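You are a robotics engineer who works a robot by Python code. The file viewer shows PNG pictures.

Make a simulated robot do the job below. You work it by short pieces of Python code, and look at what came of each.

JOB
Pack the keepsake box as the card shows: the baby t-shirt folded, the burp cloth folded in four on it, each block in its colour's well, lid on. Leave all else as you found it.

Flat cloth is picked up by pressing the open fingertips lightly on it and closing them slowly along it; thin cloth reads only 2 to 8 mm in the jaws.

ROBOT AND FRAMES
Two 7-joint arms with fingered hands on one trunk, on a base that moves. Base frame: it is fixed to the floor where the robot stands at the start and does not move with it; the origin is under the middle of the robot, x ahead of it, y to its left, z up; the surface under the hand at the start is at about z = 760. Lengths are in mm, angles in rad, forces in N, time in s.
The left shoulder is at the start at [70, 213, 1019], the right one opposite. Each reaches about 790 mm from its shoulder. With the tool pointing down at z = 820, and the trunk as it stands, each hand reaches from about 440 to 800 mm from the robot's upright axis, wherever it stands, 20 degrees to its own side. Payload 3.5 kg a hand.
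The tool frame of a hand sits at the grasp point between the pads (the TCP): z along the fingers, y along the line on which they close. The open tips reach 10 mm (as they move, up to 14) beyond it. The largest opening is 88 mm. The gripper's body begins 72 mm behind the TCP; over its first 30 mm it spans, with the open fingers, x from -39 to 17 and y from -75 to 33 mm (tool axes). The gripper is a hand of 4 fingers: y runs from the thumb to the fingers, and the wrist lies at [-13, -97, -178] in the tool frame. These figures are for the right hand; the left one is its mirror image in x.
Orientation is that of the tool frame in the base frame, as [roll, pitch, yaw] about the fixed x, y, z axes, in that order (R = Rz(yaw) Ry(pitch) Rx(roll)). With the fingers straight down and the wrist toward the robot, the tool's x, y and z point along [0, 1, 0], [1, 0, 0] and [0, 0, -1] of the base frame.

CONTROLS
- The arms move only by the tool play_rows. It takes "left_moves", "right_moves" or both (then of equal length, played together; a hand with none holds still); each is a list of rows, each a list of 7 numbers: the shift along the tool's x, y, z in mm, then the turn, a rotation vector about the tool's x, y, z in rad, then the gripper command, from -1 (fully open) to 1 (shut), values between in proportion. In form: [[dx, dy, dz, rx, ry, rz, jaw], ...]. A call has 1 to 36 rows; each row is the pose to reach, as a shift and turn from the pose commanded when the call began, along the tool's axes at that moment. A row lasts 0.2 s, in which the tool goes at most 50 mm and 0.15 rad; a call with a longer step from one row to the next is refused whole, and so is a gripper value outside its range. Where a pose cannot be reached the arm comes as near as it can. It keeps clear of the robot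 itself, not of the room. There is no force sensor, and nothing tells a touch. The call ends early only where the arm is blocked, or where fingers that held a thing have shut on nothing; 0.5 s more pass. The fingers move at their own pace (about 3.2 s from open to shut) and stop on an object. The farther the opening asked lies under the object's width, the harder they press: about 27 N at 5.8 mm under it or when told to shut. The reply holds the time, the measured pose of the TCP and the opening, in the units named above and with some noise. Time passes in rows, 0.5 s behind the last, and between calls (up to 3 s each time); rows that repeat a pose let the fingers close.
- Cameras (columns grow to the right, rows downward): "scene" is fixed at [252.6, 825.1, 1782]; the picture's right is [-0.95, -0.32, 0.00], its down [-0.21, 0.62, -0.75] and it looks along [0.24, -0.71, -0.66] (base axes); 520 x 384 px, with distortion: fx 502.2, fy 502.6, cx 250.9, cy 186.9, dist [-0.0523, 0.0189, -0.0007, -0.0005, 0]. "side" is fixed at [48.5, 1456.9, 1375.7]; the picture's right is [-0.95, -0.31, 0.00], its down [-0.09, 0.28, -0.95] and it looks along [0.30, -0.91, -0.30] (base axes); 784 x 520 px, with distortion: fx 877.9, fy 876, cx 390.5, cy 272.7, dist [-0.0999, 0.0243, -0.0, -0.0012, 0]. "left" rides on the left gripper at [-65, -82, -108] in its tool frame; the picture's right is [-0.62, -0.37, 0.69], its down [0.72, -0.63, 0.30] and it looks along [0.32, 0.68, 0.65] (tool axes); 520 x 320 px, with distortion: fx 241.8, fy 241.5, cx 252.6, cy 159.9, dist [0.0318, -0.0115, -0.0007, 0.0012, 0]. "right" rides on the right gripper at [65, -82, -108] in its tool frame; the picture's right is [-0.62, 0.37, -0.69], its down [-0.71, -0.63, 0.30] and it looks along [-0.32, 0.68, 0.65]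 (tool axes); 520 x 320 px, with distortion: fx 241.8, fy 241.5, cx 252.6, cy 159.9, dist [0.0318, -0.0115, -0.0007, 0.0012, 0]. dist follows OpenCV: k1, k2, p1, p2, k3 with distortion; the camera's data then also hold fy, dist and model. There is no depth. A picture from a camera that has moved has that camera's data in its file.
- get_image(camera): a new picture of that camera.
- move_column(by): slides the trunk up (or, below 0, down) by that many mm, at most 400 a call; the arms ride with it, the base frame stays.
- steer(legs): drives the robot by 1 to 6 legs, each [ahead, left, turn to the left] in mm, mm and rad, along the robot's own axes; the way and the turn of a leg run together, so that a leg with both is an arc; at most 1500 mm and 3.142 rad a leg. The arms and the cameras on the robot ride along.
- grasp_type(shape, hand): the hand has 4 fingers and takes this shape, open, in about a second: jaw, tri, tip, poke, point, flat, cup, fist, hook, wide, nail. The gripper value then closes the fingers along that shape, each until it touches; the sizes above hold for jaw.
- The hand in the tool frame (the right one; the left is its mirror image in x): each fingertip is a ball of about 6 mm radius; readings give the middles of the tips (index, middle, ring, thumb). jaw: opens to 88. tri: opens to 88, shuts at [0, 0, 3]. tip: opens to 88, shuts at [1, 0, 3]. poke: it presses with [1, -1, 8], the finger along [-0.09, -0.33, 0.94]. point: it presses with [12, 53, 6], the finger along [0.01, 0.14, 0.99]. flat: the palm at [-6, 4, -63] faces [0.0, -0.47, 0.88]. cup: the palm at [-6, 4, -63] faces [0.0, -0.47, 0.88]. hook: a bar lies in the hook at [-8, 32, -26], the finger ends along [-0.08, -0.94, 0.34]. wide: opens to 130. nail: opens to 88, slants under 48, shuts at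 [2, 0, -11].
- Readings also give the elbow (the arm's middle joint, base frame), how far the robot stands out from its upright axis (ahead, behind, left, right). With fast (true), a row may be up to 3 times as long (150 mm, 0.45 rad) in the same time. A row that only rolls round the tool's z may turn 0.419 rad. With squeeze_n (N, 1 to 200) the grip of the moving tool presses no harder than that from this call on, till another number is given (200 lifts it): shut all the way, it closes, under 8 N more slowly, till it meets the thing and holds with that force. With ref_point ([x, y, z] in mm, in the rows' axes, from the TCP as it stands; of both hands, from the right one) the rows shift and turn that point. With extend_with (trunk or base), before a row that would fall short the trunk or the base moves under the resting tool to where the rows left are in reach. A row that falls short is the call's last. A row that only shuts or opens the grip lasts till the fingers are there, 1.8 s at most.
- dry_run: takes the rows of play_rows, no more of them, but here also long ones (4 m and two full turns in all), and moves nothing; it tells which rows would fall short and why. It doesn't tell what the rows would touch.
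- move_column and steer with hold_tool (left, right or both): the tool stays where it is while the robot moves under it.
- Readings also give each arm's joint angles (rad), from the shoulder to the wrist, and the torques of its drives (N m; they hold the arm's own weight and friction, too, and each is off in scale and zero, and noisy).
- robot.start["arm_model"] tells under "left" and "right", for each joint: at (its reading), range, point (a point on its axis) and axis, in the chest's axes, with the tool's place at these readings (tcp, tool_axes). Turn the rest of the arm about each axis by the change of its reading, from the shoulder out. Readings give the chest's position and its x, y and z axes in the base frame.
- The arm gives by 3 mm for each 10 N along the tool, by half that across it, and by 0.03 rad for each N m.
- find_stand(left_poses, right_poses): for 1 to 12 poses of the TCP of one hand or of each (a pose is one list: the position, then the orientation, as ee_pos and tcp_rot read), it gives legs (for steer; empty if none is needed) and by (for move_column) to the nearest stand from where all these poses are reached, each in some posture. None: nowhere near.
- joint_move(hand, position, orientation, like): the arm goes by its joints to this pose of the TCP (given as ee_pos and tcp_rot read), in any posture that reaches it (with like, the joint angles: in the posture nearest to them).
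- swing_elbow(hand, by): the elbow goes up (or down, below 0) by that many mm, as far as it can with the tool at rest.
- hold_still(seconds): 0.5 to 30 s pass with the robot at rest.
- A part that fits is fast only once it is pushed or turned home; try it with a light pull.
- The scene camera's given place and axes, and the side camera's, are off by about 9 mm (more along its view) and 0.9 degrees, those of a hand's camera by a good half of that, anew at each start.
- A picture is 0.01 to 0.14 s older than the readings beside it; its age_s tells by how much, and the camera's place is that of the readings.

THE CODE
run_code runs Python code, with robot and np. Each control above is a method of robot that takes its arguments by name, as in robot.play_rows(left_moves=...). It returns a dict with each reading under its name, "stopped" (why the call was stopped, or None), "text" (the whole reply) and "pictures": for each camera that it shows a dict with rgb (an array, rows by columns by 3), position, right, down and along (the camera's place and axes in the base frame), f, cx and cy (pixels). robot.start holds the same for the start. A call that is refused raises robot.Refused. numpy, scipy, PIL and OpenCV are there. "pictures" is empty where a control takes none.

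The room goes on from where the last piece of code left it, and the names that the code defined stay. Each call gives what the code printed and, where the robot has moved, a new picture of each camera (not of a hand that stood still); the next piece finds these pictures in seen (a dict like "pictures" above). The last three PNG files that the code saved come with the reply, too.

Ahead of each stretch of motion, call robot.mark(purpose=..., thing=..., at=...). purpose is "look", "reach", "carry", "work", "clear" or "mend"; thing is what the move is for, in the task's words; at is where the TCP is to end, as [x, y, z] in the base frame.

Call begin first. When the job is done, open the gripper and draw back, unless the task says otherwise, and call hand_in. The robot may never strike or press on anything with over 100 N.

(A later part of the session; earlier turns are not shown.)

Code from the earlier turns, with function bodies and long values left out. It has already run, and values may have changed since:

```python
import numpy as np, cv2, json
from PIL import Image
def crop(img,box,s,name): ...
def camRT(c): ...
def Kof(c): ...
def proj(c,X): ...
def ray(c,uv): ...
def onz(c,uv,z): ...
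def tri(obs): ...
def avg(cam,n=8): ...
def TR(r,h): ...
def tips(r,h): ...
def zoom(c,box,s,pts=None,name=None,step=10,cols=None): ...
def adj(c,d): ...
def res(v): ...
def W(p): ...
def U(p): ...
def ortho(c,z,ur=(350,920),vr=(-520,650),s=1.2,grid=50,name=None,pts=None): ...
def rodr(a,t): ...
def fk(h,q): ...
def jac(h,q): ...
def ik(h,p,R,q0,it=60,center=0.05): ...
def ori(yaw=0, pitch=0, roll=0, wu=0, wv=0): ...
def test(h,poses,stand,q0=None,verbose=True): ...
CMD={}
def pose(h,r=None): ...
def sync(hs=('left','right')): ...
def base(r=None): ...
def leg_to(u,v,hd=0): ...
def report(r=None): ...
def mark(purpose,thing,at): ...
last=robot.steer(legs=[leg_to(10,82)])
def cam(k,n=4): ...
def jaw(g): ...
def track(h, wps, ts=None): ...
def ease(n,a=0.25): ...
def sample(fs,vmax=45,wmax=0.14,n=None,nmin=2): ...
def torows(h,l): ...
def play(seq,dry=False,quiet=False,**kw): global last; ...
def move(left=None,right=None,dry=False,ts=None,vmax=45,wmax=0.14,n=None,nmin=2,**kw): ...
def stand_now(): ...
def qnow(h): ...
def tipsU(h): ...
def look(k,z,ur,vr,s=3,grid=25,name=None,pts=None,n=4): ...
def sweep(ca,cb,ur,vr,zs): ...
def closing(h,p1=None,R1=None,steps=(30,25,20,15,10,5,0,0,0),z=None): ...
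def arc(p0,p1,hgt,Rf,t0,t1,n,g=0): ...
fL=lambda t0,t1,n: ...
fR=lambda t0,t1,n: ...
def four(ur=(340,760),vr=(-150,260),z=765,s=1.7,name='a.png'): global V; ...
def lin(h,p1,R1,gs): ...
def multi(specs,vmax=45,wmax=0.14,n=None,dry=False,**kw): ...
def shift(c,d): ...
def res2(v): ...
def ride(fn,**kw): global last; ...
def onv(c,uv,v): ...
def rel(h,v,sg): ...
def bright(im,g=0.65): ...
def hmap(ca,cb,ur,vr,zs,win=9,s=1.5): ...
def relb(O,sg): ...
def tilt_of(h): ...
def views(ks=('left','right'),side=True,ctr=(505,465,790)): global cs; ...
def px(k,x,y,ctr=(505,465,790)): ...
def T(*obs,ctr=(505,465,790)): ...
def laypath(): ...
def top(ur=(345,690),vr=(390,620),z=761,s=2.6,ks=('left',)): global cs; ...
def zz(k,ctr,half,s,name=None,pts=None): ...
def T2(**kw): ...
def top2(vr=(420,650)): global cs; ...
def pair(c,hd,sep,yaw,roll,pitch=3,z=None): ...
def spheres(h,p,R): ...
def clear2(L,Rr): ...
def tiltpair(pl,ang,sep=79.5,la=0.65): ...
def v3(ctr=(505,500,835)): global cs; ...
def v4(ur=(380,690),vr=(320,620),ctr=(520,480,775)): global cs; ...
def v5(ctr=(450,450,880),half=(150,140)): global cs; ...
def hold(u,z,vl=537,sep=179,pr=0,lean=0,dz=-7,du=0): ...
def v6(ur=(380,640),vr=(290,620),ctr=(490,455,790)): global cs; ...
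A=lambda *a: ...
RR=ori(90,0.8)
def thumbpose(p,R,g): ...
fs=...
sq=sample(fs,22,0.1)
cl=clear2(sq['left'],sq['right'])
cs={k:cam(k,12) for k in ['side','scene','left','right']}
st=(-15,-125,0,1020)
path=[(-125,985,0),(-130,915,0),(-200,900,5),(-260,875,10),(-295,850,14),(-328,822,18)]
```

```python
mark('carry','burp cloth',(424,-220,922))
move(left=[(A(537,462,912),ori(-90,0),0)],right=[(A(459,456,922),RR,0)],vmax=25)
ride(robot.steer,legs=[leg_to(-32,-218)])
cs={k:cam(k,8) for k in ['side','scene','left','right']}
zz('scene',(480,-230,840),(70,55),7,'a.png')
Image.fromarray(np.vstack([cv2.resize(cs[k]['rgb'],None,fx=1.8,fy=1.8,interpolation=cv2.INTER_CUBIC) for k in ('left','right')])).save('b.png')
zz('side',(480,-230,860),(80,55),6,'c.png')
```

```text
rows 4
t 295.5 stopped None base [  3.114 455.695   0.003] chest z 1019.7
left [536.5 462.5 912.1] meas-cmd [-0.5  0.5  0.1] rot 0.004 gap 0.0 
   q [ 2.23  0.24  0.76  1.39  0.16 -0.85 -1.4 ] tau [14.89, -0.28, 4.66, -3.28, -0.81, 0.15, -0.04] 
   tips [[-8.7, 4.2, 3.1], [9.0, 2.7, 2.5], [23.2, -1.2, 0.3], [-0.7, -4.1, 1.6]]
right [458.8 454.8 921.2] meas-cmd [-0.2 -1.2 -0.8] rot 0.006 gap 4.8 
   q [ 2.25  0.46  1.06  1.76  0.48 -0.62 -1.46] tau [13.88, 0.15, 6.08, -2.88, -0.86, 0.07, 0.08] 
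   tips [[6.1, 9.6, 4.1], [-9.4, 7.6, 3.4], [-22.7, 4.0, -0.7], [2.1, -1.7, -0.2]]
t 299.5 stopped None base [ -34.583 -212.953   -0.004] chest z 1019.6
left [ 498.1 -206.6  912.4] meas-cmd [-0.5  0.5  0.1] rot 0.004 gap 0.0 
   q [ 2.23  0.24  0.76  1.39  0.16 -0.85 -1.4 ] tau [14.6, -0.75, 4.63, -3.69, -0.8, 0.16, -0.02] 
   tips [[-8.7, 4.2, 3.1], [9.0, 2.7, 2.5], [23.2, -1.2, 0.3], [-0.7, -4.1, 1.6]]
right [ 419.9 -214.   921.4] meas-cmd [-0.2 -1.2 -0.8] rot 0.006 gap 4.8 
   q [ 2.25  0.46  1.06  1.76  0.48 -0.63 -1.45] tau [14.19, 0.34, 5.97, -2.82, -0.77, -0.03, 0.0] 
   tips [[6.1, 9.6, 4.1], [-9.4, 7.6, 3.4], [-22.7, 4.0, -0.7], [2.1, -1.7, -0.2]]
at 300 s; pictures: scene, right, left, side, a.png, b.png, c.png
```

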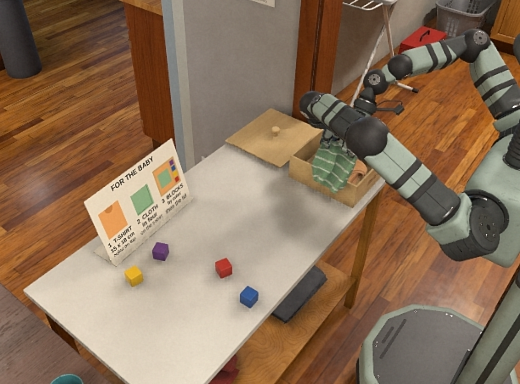

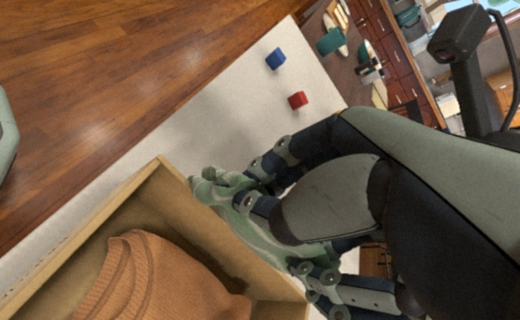

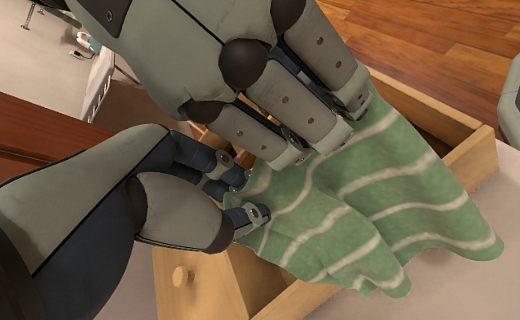

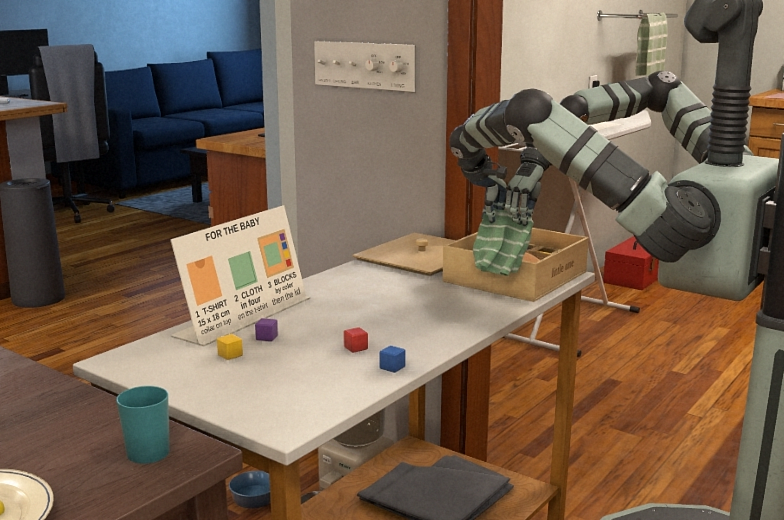

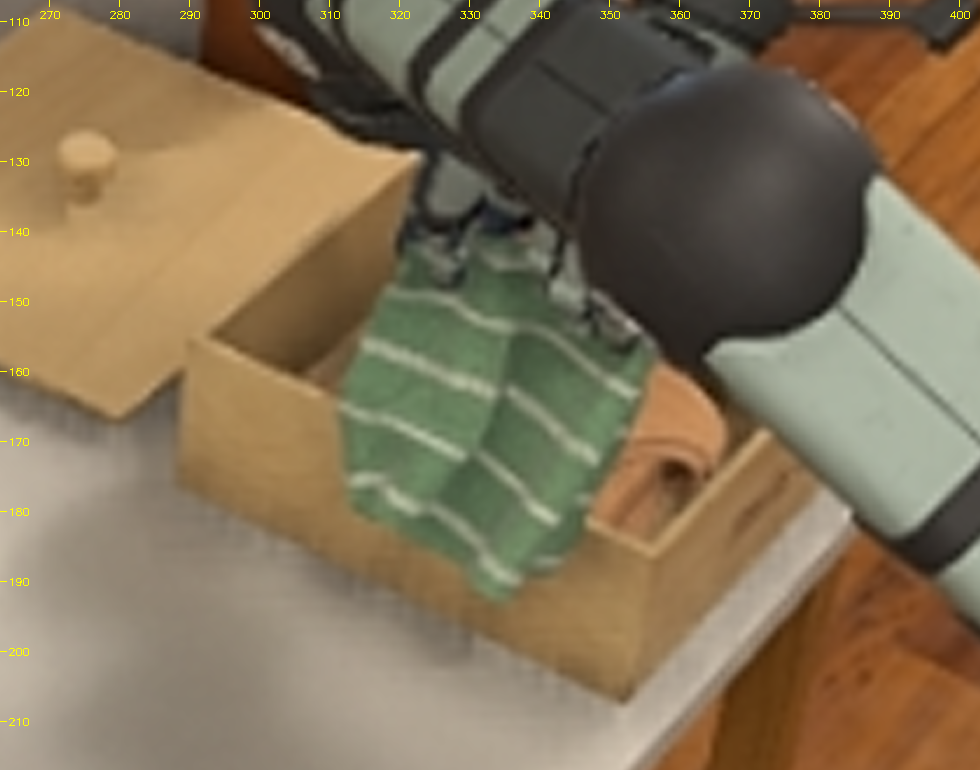

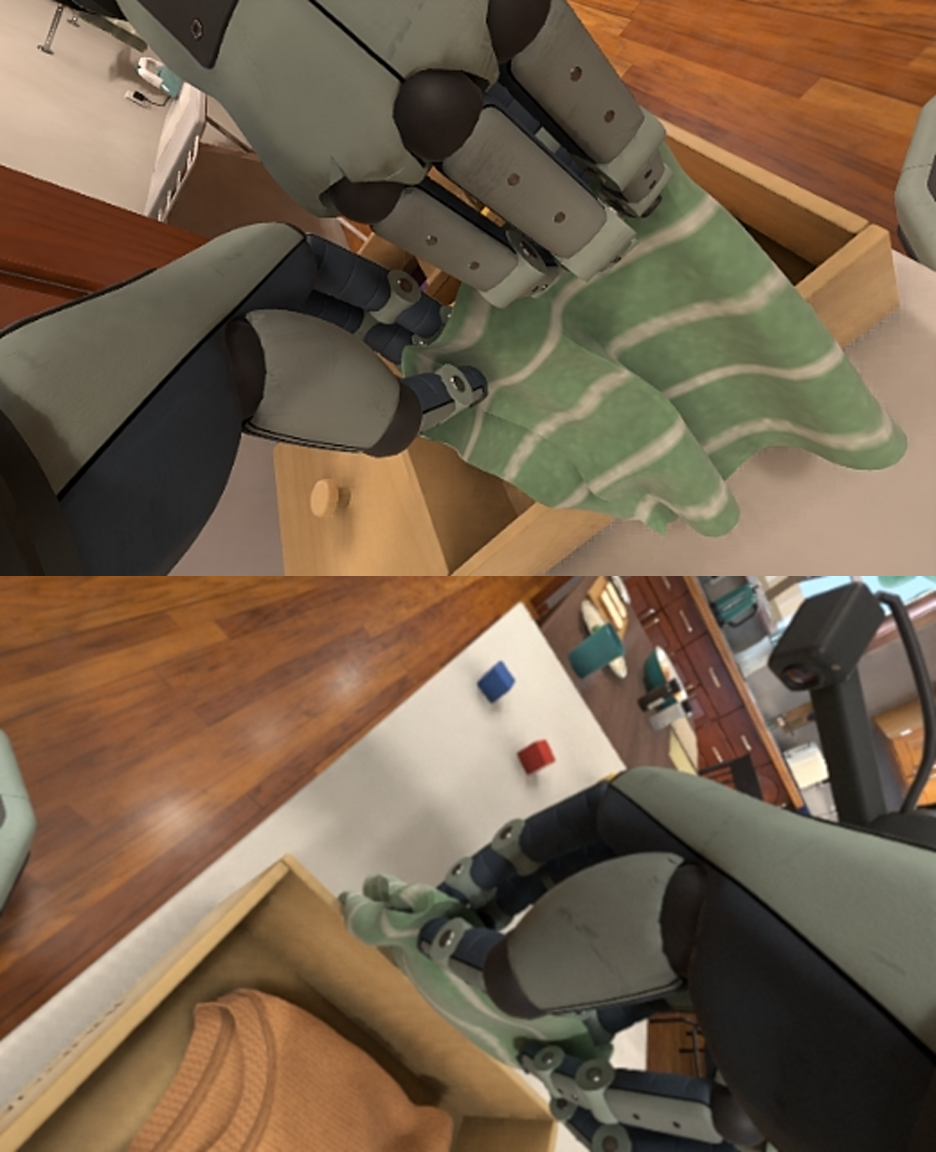

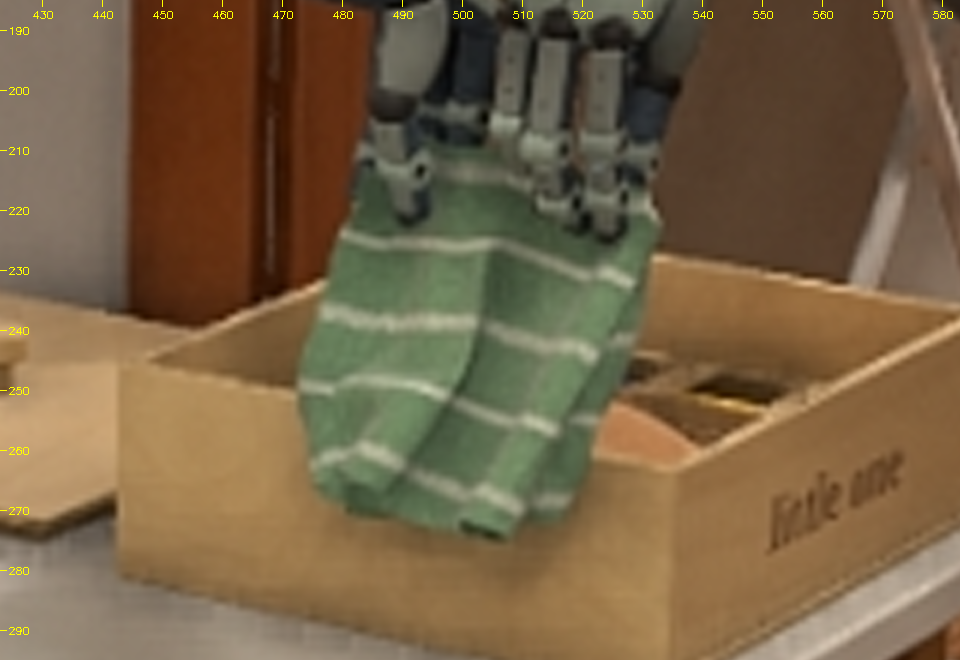

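```python
print(U(onz(cs['right'],(160,155.5),841)).round(1), U(onz(cs['left'],(491,126),841)).round(1))
T2(right=(160,155.5),left=(491,126),side=(535,263.5),scene=(356,186.5))
T2(side=(442.5,245.5),scene=(290,155.5))
Image.fromarray(np.hstack([ortho(cs['right'],800,(360,620),(-420,-140),2.6,20),ortho(cs['scene'],800,(360,620),(-420,-140),2.6,20)])).save('a.png')
st=stand_now()
path=[(420,-213,922,0),(430,-245,895,4),(438,-275,868,9),(442,-300,845,14),(442,-328,822,18)]
test('right',[(A(u,v,z),ori(90,p)) for u,v,z,p in path],st,qnow('right'))
test('left',[(A(u+78,v+6,z-10),ori(-90,-p)) for u,v,z,p in path],st,qnow('left'))
```

```text
[ 371.4 -181.8  841. ] [ 373.  -177.8  841. ]
[ 373.4 -178.7  838.9] [2.2 1.  1.5 1.4]
[ 602.8 -175.6  840. ] [0.6 0.6]
right [ 420. -213.  922.] err 0.0 0.000 q [ 2.24  0.42  1.05  1.7   0.49 -0.66 -1.47] marg 0.73 j1 elbow [ 257. -524. 1182.]
right [ 430. -245.  895.] err 0.0 0.000 q [ 2.17  0.54  0.99  1.73  0.42 -0.64 -1.57] marg 0.78 j4 elbow [ 256. -556. 1159.]
right [ 438. -275.  868.] err 0.0 0.000 q [ 2.1   0.65  0.94  1.74  0.34 -0.65 -1.67] marg 0.78 j4 elbow [ 252. -585. 1133.]
right [ 442. -300.  845.] err 0.0 0.000 q [ 2.03  0.73  0.9   1.72  0.26 -0.68 -1.76] marg 0.79 j4 elbow [ 245. -608. 1109.]
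right [ 442. -328.  822.] err 0.0 0.000 q [ 1.98  0.81  0.85  1.7   0.18 -0.73 -1.84] marg 0.82 j4 elbow [ 236. -626. 1090.]
left [ 498. -207.  912.] err 0.0 0.000 q [ 2.2   0.24  0.77  1.34  0.17 -0.87 -1.42] marg 0.64 j2 elbow [ 278.   49. 1176.]
left [ 508. -239.  885.] err 0.0 0.000 q [ 2.13  0.09  0.78  1.21  0.22 -0.87 -1.41] marg 0.49 j2 elbow [ 292.    6. 1160.]
left [ 516. -269.  858.] err 0.0 0.000 q [ 2.05 -0.07  0.75  1.04  0.28 -0.9  -1.41] marg 0.33 j2 elbow [ 299.  -41. 1138.]
left [ 520. -294.  835.] err 0.0 0.000 q [ 1.98 -0.23  0.69  0.85  0.32 -0.97 -1.39] marg 0.17 j2 elbow [ 299.  -87. 1112.]
left [ 520. -322.  812.] err 13.3 0.026 q [ 1.88 -0.37  0.48  0.64  0.11 -1.07 -1.18] marg 0.03 j2 elbow [ 295. -121. 1079.]
at 300 s; pictures: a.png
```

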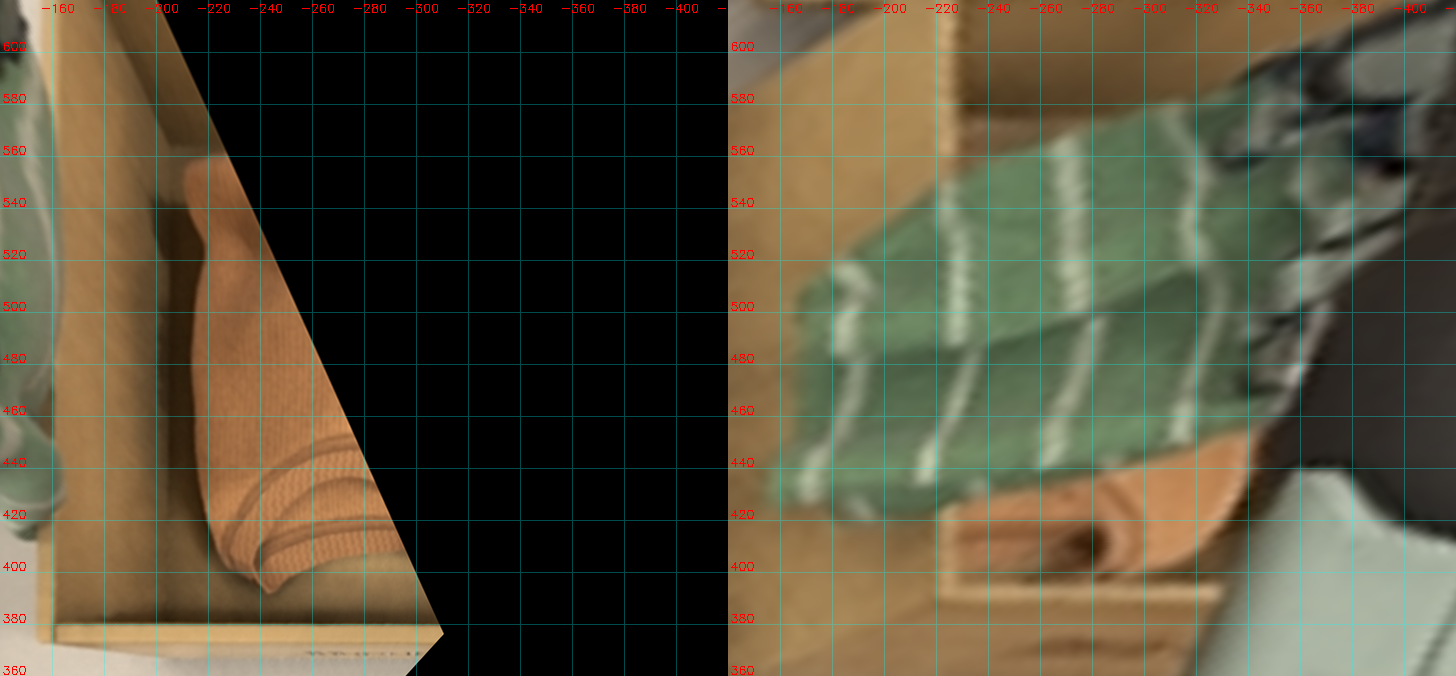

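```python
for pl in (0,-6,-10,-14): test('left',[(A(520,-316,816),ori(-90,pl))],st,qnow('left'))
path=[(429,-243,897,3),(437,-272,873,7),(442,-303,848,12)]
Lw=[(A(u+78,v+7+i*1.5,z-9),ori(-90,-p*0.5),0) for i,(u,v,z,p) in enumerate(path)]
Rw=[(A(u,v,z),ori(90,p),0) for u,v,z,p in path]
sq=sample({'left':track('left',Lw),'right':track('right',Rw)},16,0.1)
cl=clear2(sq['left'],sq['right']); print(cl)
mark('carry','burp cloth',Rw[-1][0])
def v7():
    global cs
    cs={k:cam(k,8) for k in ['side','scene','left','right']}
    zz('scene',(490,-290,820),(60,48),8,'a.png')
    Image.fromarray(np.vstack([cv2.resize(cs[k]['rgb'],None,fx=1.8,fy=1.8,interpolation=cv2.INTER_CUBIC) for k in ('left','right')])).save('b.png')
    zz('side',(490,-290,840),(80,50),6,'c.png')
if min(cl)>5: play(sq); v7()
```

```text
left [ 520. -316.  816.] err 0.0 0.000 q [ 1.89 -0.09  0.82  0.96  0.18 -0.8  -1.41] marg 0.31 j2 elbow [ 314.  -48. 1092.]
left [ 520. -316.  816.] err 0.0 0.000 q [ 1.9  -0.18  0.77  0.88  0.25 -0.87 -1.4 ] marg 0.22 j2 elbow [ 308.  -73. 1095.]
left [ 520. -316.  816.] err 0.0 0.000 q [ 1.91 -0.24  0.72  0.81  0.28 -0.92 -1.39] marg 0.16 j2 elbow [ 303.  -90. 1094.]
left [ 520. -316.  816.] err 0.0 0.000 q [ 1.91 -0.31  0.63  0.75  0.24 -0.99 -1.32] marg 0.09 j2 elbow [ 298. -107. 1091.]
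[18, 18, 18, 18, 18, 18, 18, 17, 17, 17]
rows 10
t 302.1 stopped None base [ -34.583 -212.953   -0.004] chest z 1019.7
left [ 519.1 -294.2  838.7] meas-cmd [-0.9 -1.2 -0.3] rot 0.005 gap 0.0 
   q [ 2.02 -0.1   0.74  1.05  0.18 -0.84 -1.33] tau [15.77, 0.97, 3.36, -4.22, -0.73, 0.1, -0.02] 
   tips [[-8.7, 4.2, 3.1], [9.0, 2.7, 2.5], [23.2, -1.2, 0.3], [-0.3, -4.9, 0.6]]
right [ 441.5 -305.8  847.2] meas-cmd [-0.5 -2.8 -0.8] rot 0.008 gap 4.8 
   q [ 2.09  0.75  0.88  1.78  0.3  -0.65 -1.76] tau [14.32, -2.56, 6.47, -1.77, -0.91, -0.22, 0.1] 
   tips [[6.1, 9.6, 4.1], [-9.5, 9.6, 3.5], [-22.7, 4.0, -0.7], [2.1, -1.7, -0.2]]
at 302 s; pictures: scene, right, left, side, a.png, b.png, c.png
```

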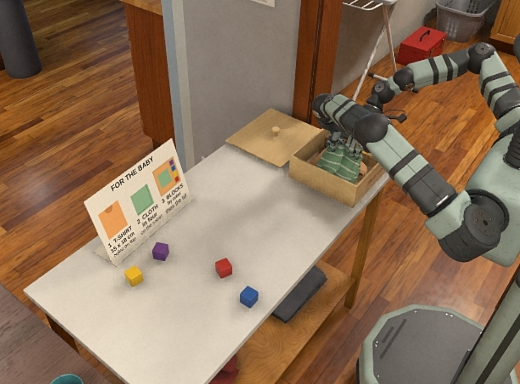

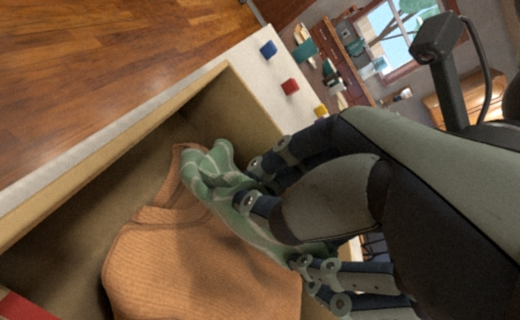

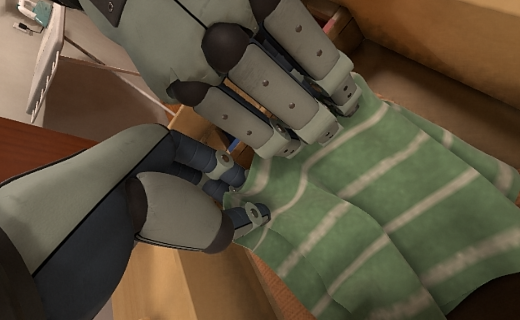

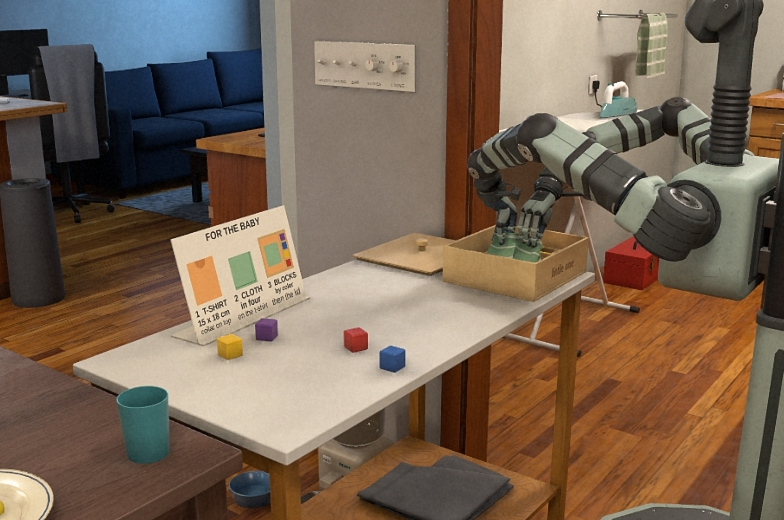

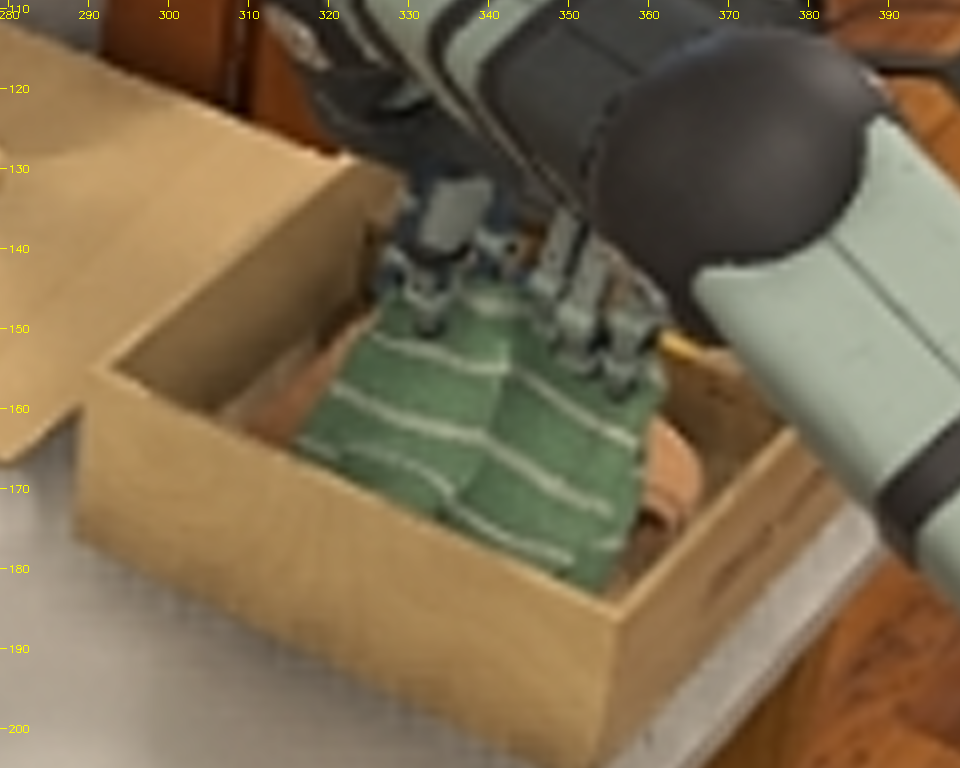

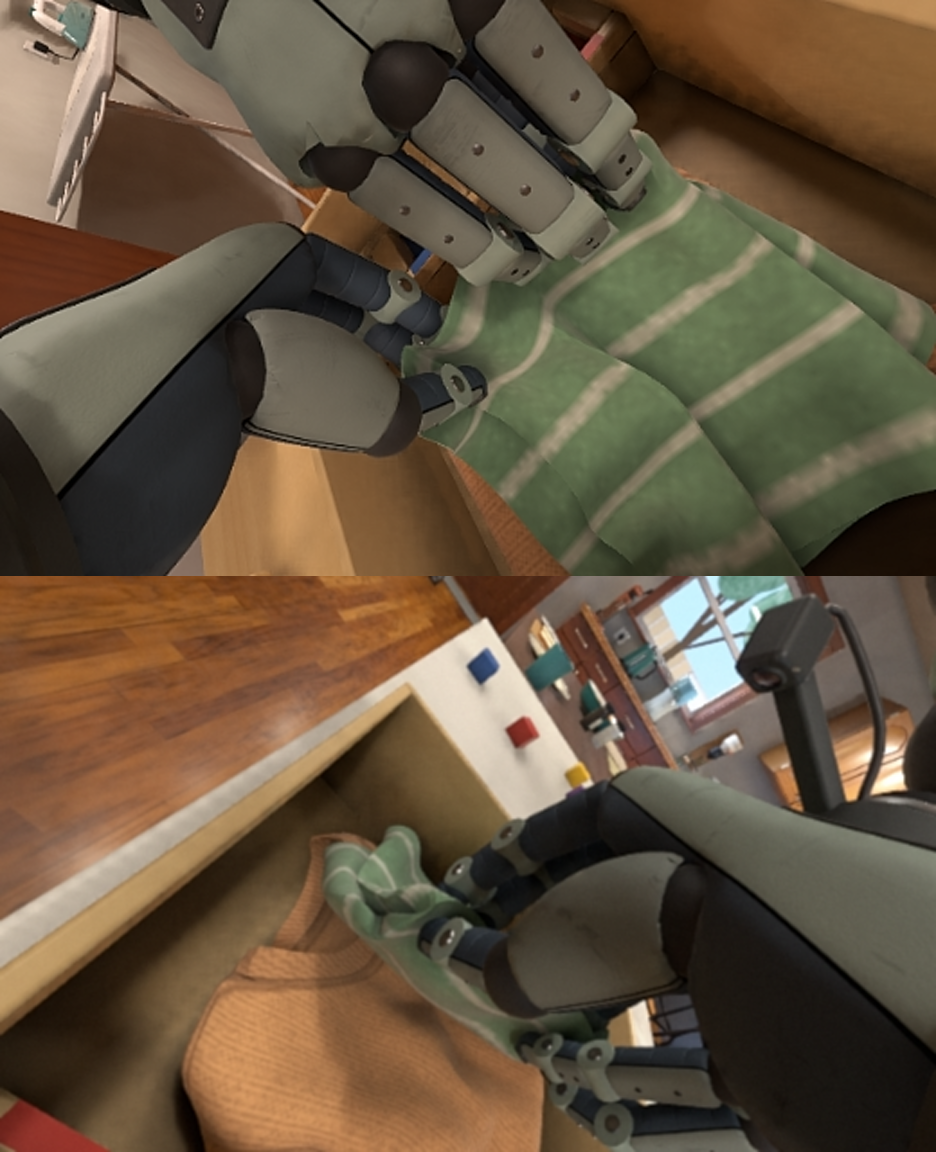

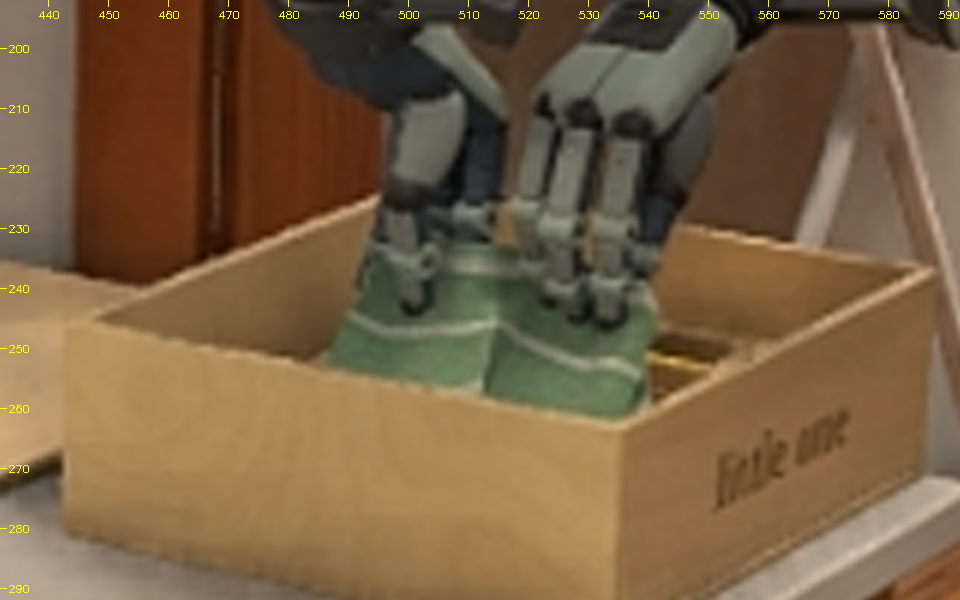

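```python
for z in (795,805,815): print(z,[U(onz(cs['left'],p,z)).round(0) for p in [(480,283),(518,272),(447,314),(510,175)]],[U(onz(cs['right'],p,z)).round(0) for p in [(186,150),(222,141)]])
T2(left=(433,273),scene=(334,174))
mark('carry','burp cloth',(442,-334,824))
Lw=[(A(520,-308,829),ori(-90,-8),0),(A(520,-320,818),ori(-90,-10),0)]
Rw=[(A(442,-319,836),ori(90,15),0),(A(442,-333,824),ori(90,18),0)]
sq=sample({'left':track('left',Lw),'right':track('right',Rw)},10,0.1)
cl=clear2(sq['left'],sq['right']); print(cl)
if min(cl)>5: play(sq); v7()
```

```text
795 [array([ 461., -205.,  795.]), array([ 446., -202.,  795.]), array([ 482., -202.,  795.]), array([ 416., -232.,  795.])] [array([ 404., -255.,  795.]), array([ 426., -206.,  795.])]
805 [array([ 460., -206.,  805.]), array([ 446., -203.,  805.]), array([ 480., -203.,  805.]), array([ 418., -231.,  805.])] [array([ 402., -266.,  805.]), array([ 422., -221.,  805.])]
815 [array([ 459., -207.,  815.]), array([ 447., -204.,  815.]), array([ 478., -204.,  815.]), array([ 420., -231.,  815.])] [array([ 400., -278.,  815.]), array([ 419., -236.,  815.])]
[ 469.  -218.3  810.1] [1.7 1.7]
[17, 17, 17, 18, 18]
rows 5
t 304.4 stopped None base [ -34.583 -212.953   -0.004] chest z 1019.7
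left [ 518.7 -320.   817.6] meas-cmd [-1.3  0.  -0.4] rot 0.002 gap 0.0 
   q [ 1.96 -0.23  0.69  0.9   0.2  -0.88 -1.31] tau [16.24, 2.15, 2.83, -4.31, -0.65, 0.13, -0.08] 
   tips [[-8.7, 4.2, 3.1], [9.0, 2.7, 2.5], [23.2, -1.2, 0.3], [-0.3, -4.9, 0.6]]
right [ 441.7 -335.2  823.8] meas-cmd [-0.3 -2.2 -0.2] rot 0.007 gap 4.6 
   q [ 2.01  0.85  0.84  1.74  0.2  -0.72 -1.86] tau [13.32, -2.67, 6.86, -1.19, -0.95, -0.18, 0.06] 
   tips [[6.1, 9.6, 4.1], [-9.5, 9.6, 3.5], [-23.5, 4.0, 1.0], [2.1, -1.7, -0.2]]
at 304 s; pictures: scene, right, left, side, a.png, b.png, c.png
```

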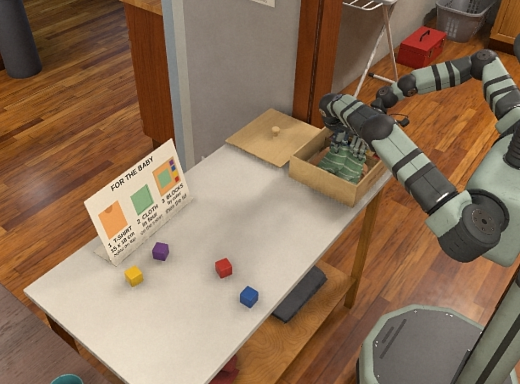

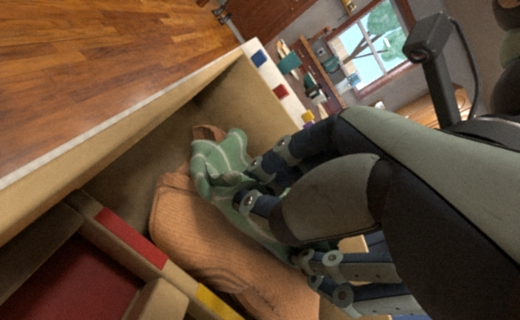

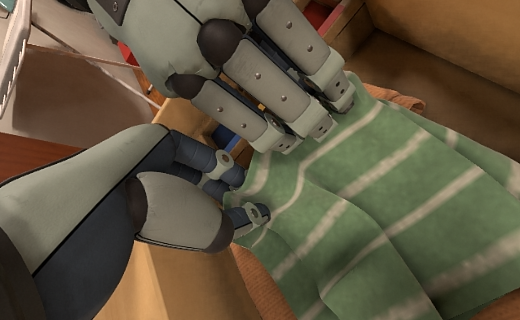

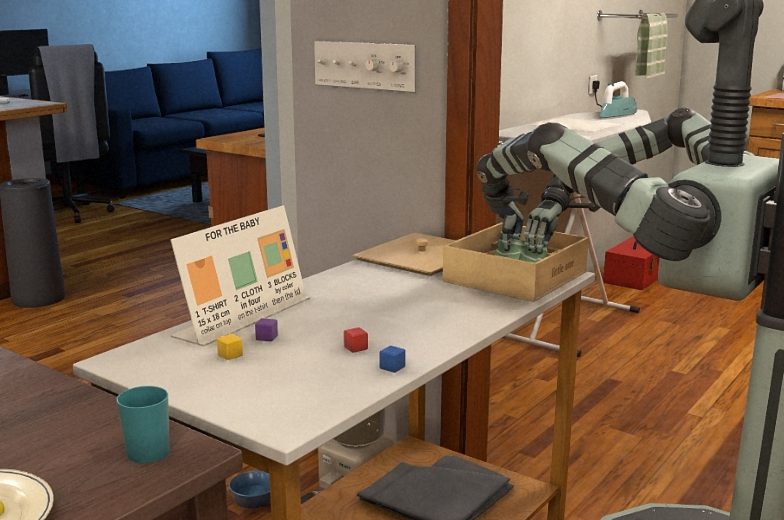

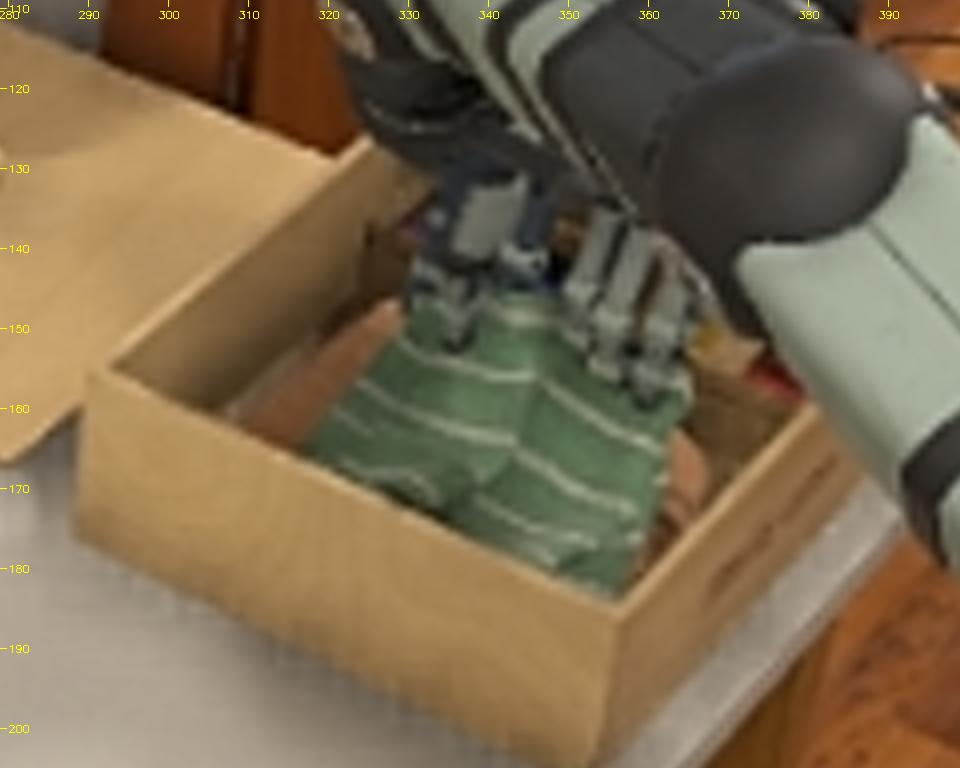

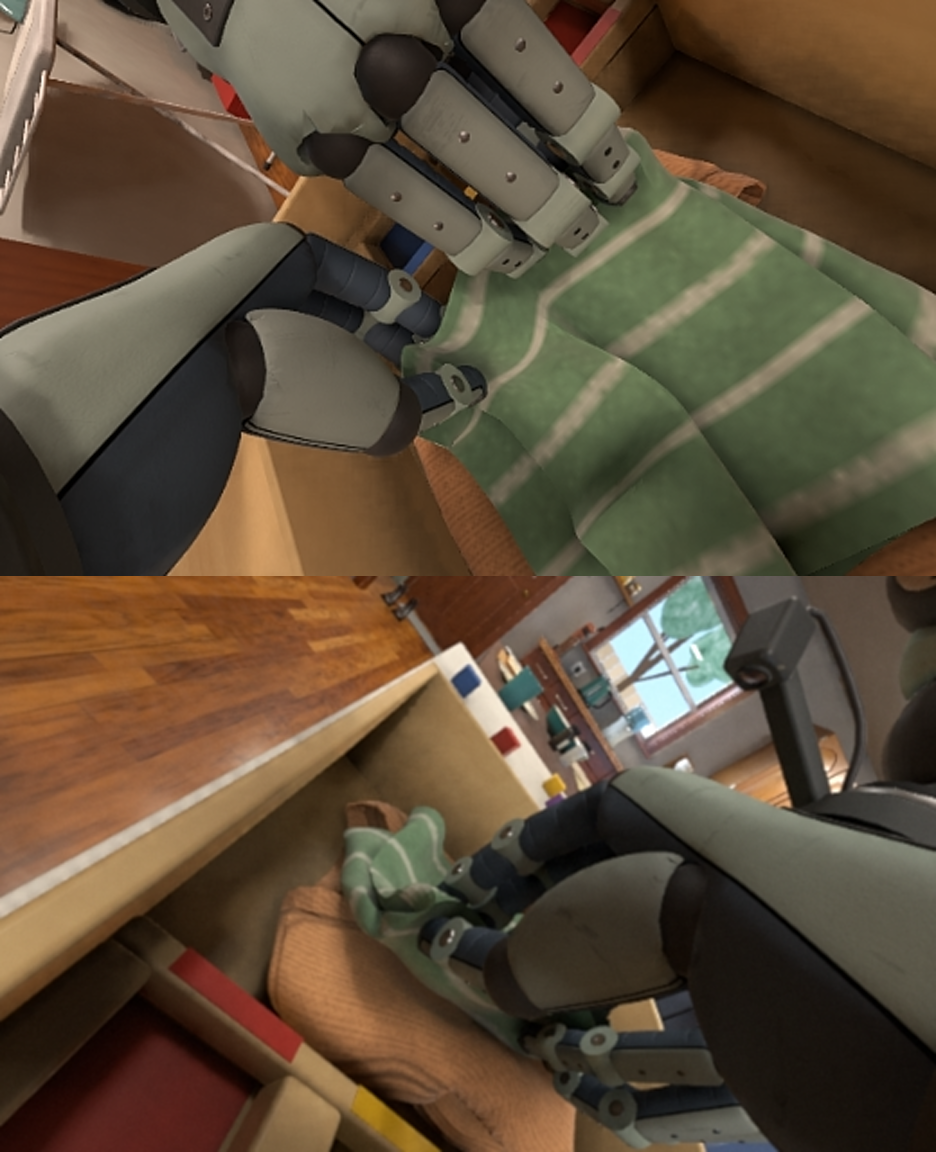

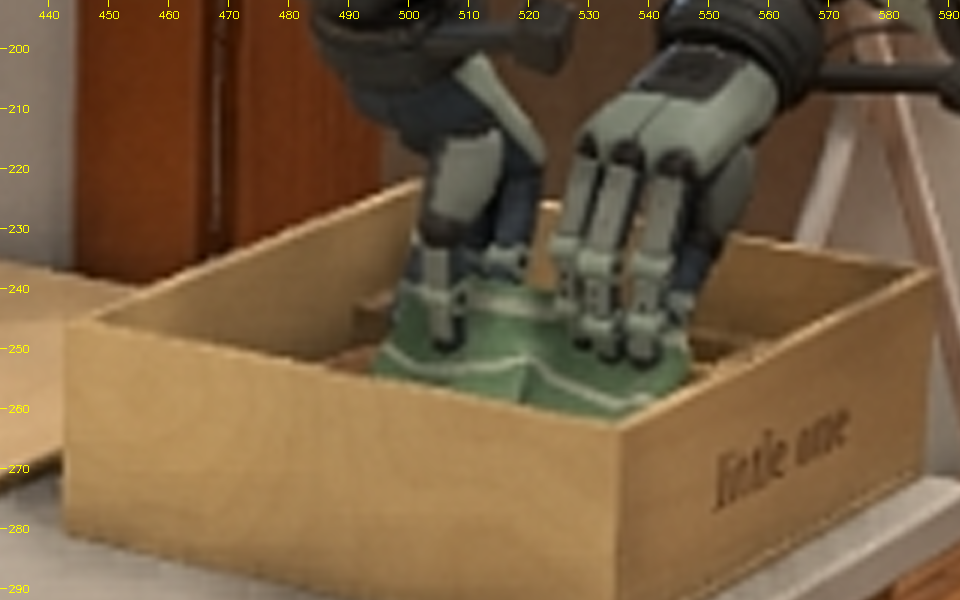

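```python
mark('clear','burp cloth',(442,-345,905))
pl,Rl=CMD['left']; pr,Rr=CMD['right']
ls=[(0,0,8,-10),(-3,0,14,-9),(-7,0,20,-8),(-11,0,26,-6),(-15,0,32,-4),(-20,1,38,-2),(-24,4,42,0),(-27,12,44,1),(-26,28,44,2),(-18,52,44,2),(-8,76,44,2),(-2,88,44,2)]
rs=[(0,0,10,18),(-2,0,15,18),(-5,0,20,17),(-8,0,25,16),(-11,0,29,15),(-14,1,32,14),(-17,4,34,12),(-19,12,36,10),(-19,28,36,8),(-16,52,36,5),(-13,74,36,2),(-12,84,36,0)]
L=[(pl+A(0,dv,dz),ori(-90,p),g) for dv,dz,g,p in ls]; Rr_=[(pr+A(0,dv,dz),ori(90,p),g) for dv,dz,g,p in rs]
cl=clear2(L,Rr_); print(cl, test('left',[l[:2] for l in L],stand_now(),qnow('left'),False))
if min(cl)>5: play({'left':L,'right':Rr_}); v7()
```

```text
[18, 17, 18, 18, 18, 18, 18, 18, 18, 18, 20, 20] 0.1464805948090317
rows 12
t 307.7 stopped None base [ -34.583 -212.953   -0.004] chest z 1020.0
left [ 519.5 -322.3  905.8] meas-cmd [-0.5 -0.3 -0.2] rot 0.007 gap 42.6 
   q [ 2.08 -0.06  0.83  1.01  0.12 -0.89 -1.25] tau [15.75, 1.07, 3.8, -4.15, -0.86, 0.08, -0.05] 
   tips [[-5.1, 28.5, 2.5], [9.2, 27.9, 2.8], [23.1, 29.1, 0.3], [0.1, -28.3, 2.6]]
right [ 441.4 -347.2  907.9] meas-cmd [-0.6 -2.2 -0.1] rot 0.006 gap 34.0 
   q [ 2.34  0.69  0.82  1.73  0.52 -0.8  -1.75] tau [13.18, -2.74, 6.25, -2.47, -0.79, -0.07, 0.03] 
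   tips [[4.7, 23.8, 4.1], [-8.9, 24.0, 2.9], [-22.9, 24.4, 0.7], [-0.7, -24.0, 2.9]]
at 308 s; pictures: scene, right, left, side, a.png, b.png, c.png
```

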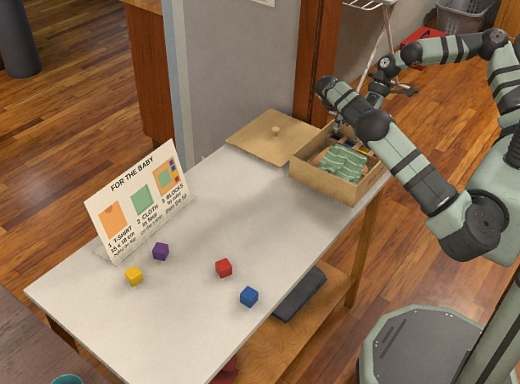

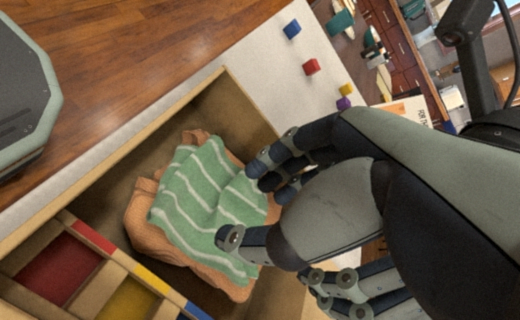

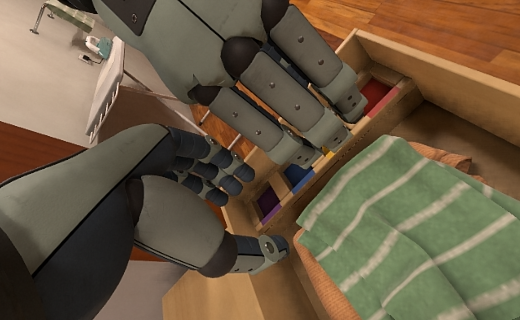

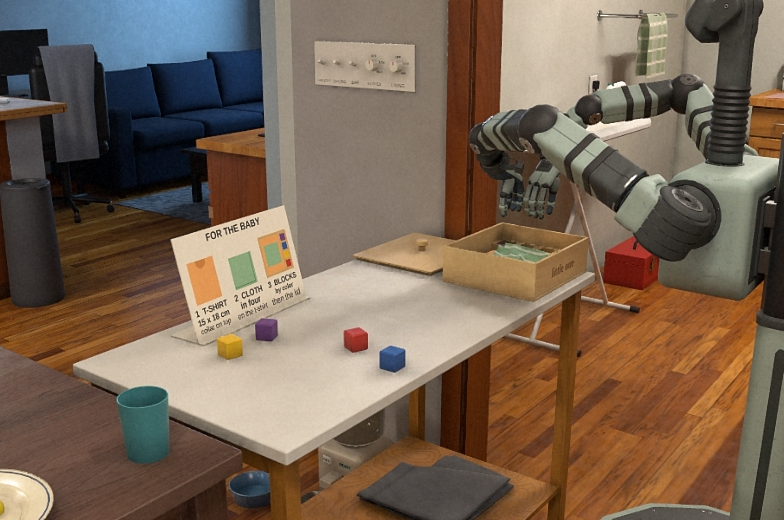

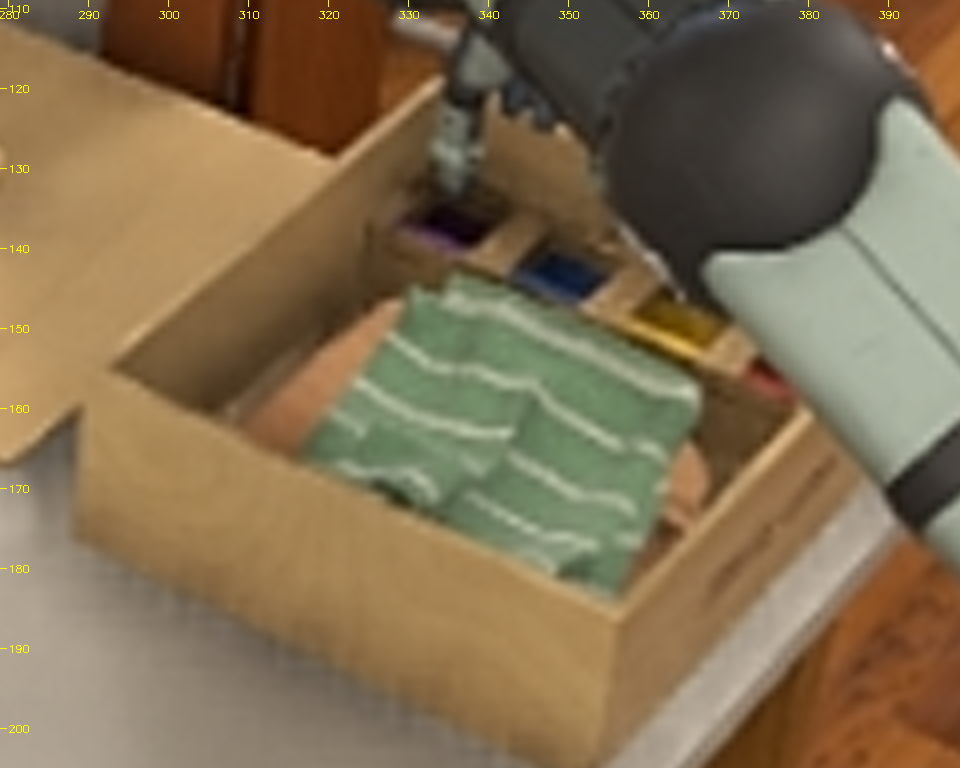

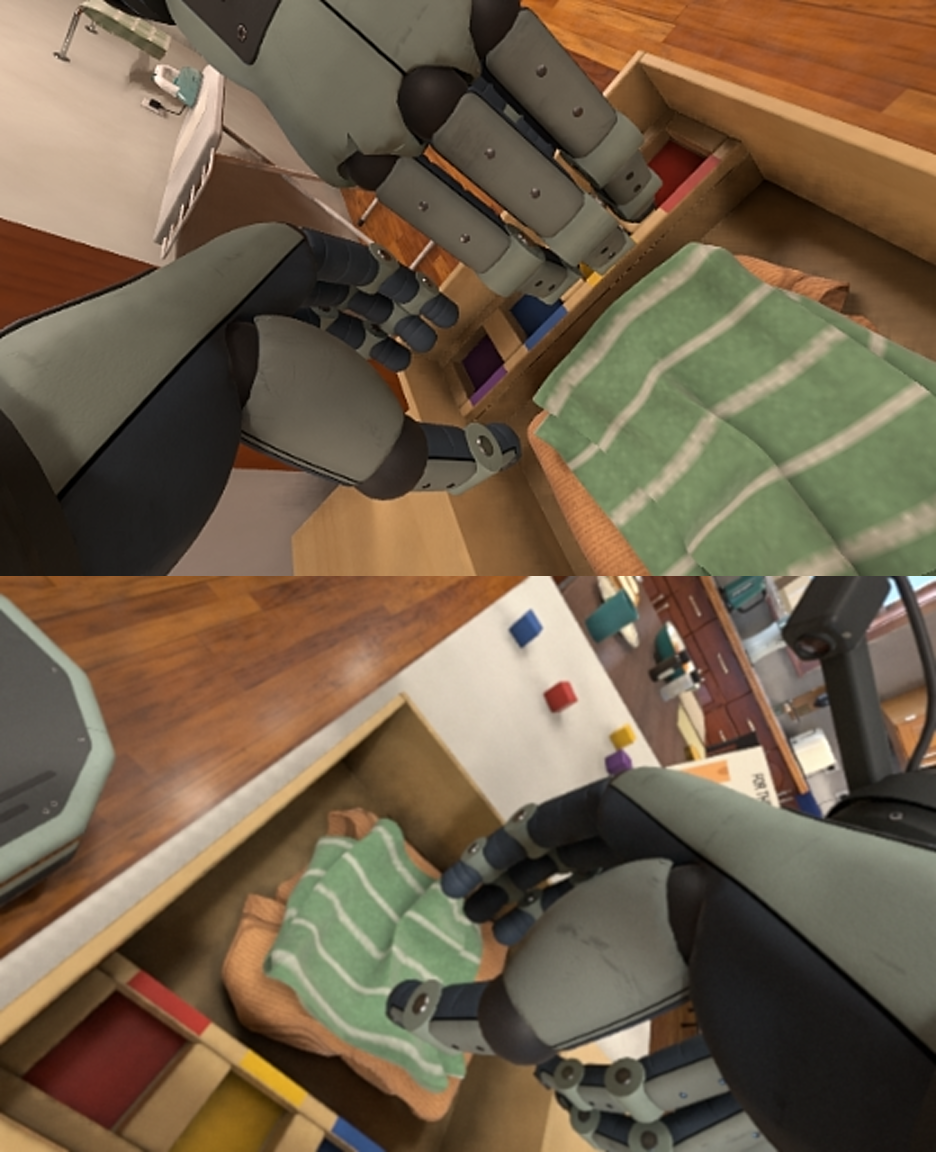

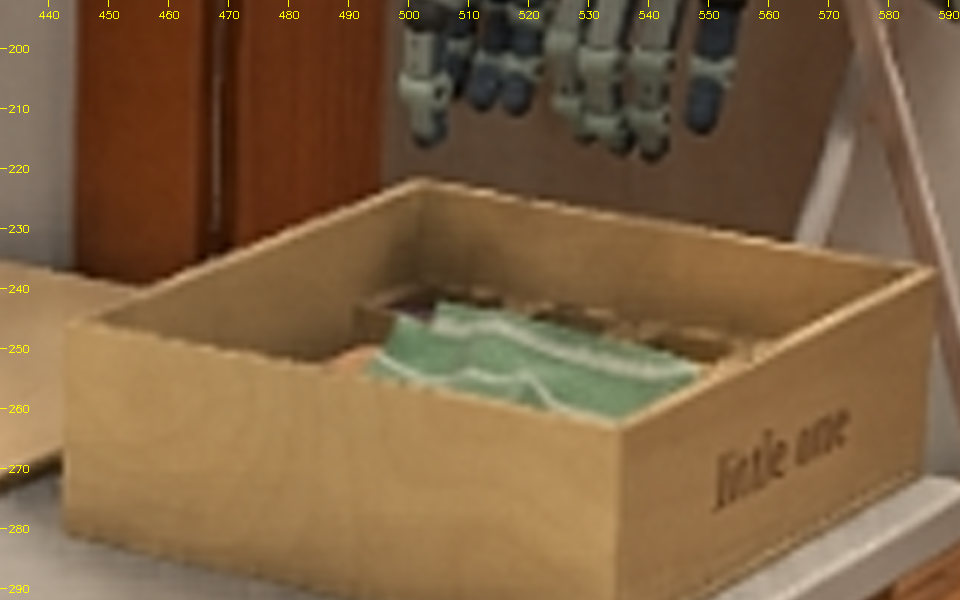

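```python
cs={k:cam(k,12) for k in ['side','scene','left','right']}; VC=dict(cs)
Image.fromarray(np.hstack([ortho(cs[k],812,(370,600),(-390,-170),2.7,20) for k in ('left','right','scene')])).save('a.png')
zoom(cs['right'],(115,115,300,305),5.5,name='b.png',step=10)
zoom(cs['left'],(280,120,520,320),4.6,name='c.png',step=10)
```

```text
at 308 s; pictures: a.png, b.png, c.png
```

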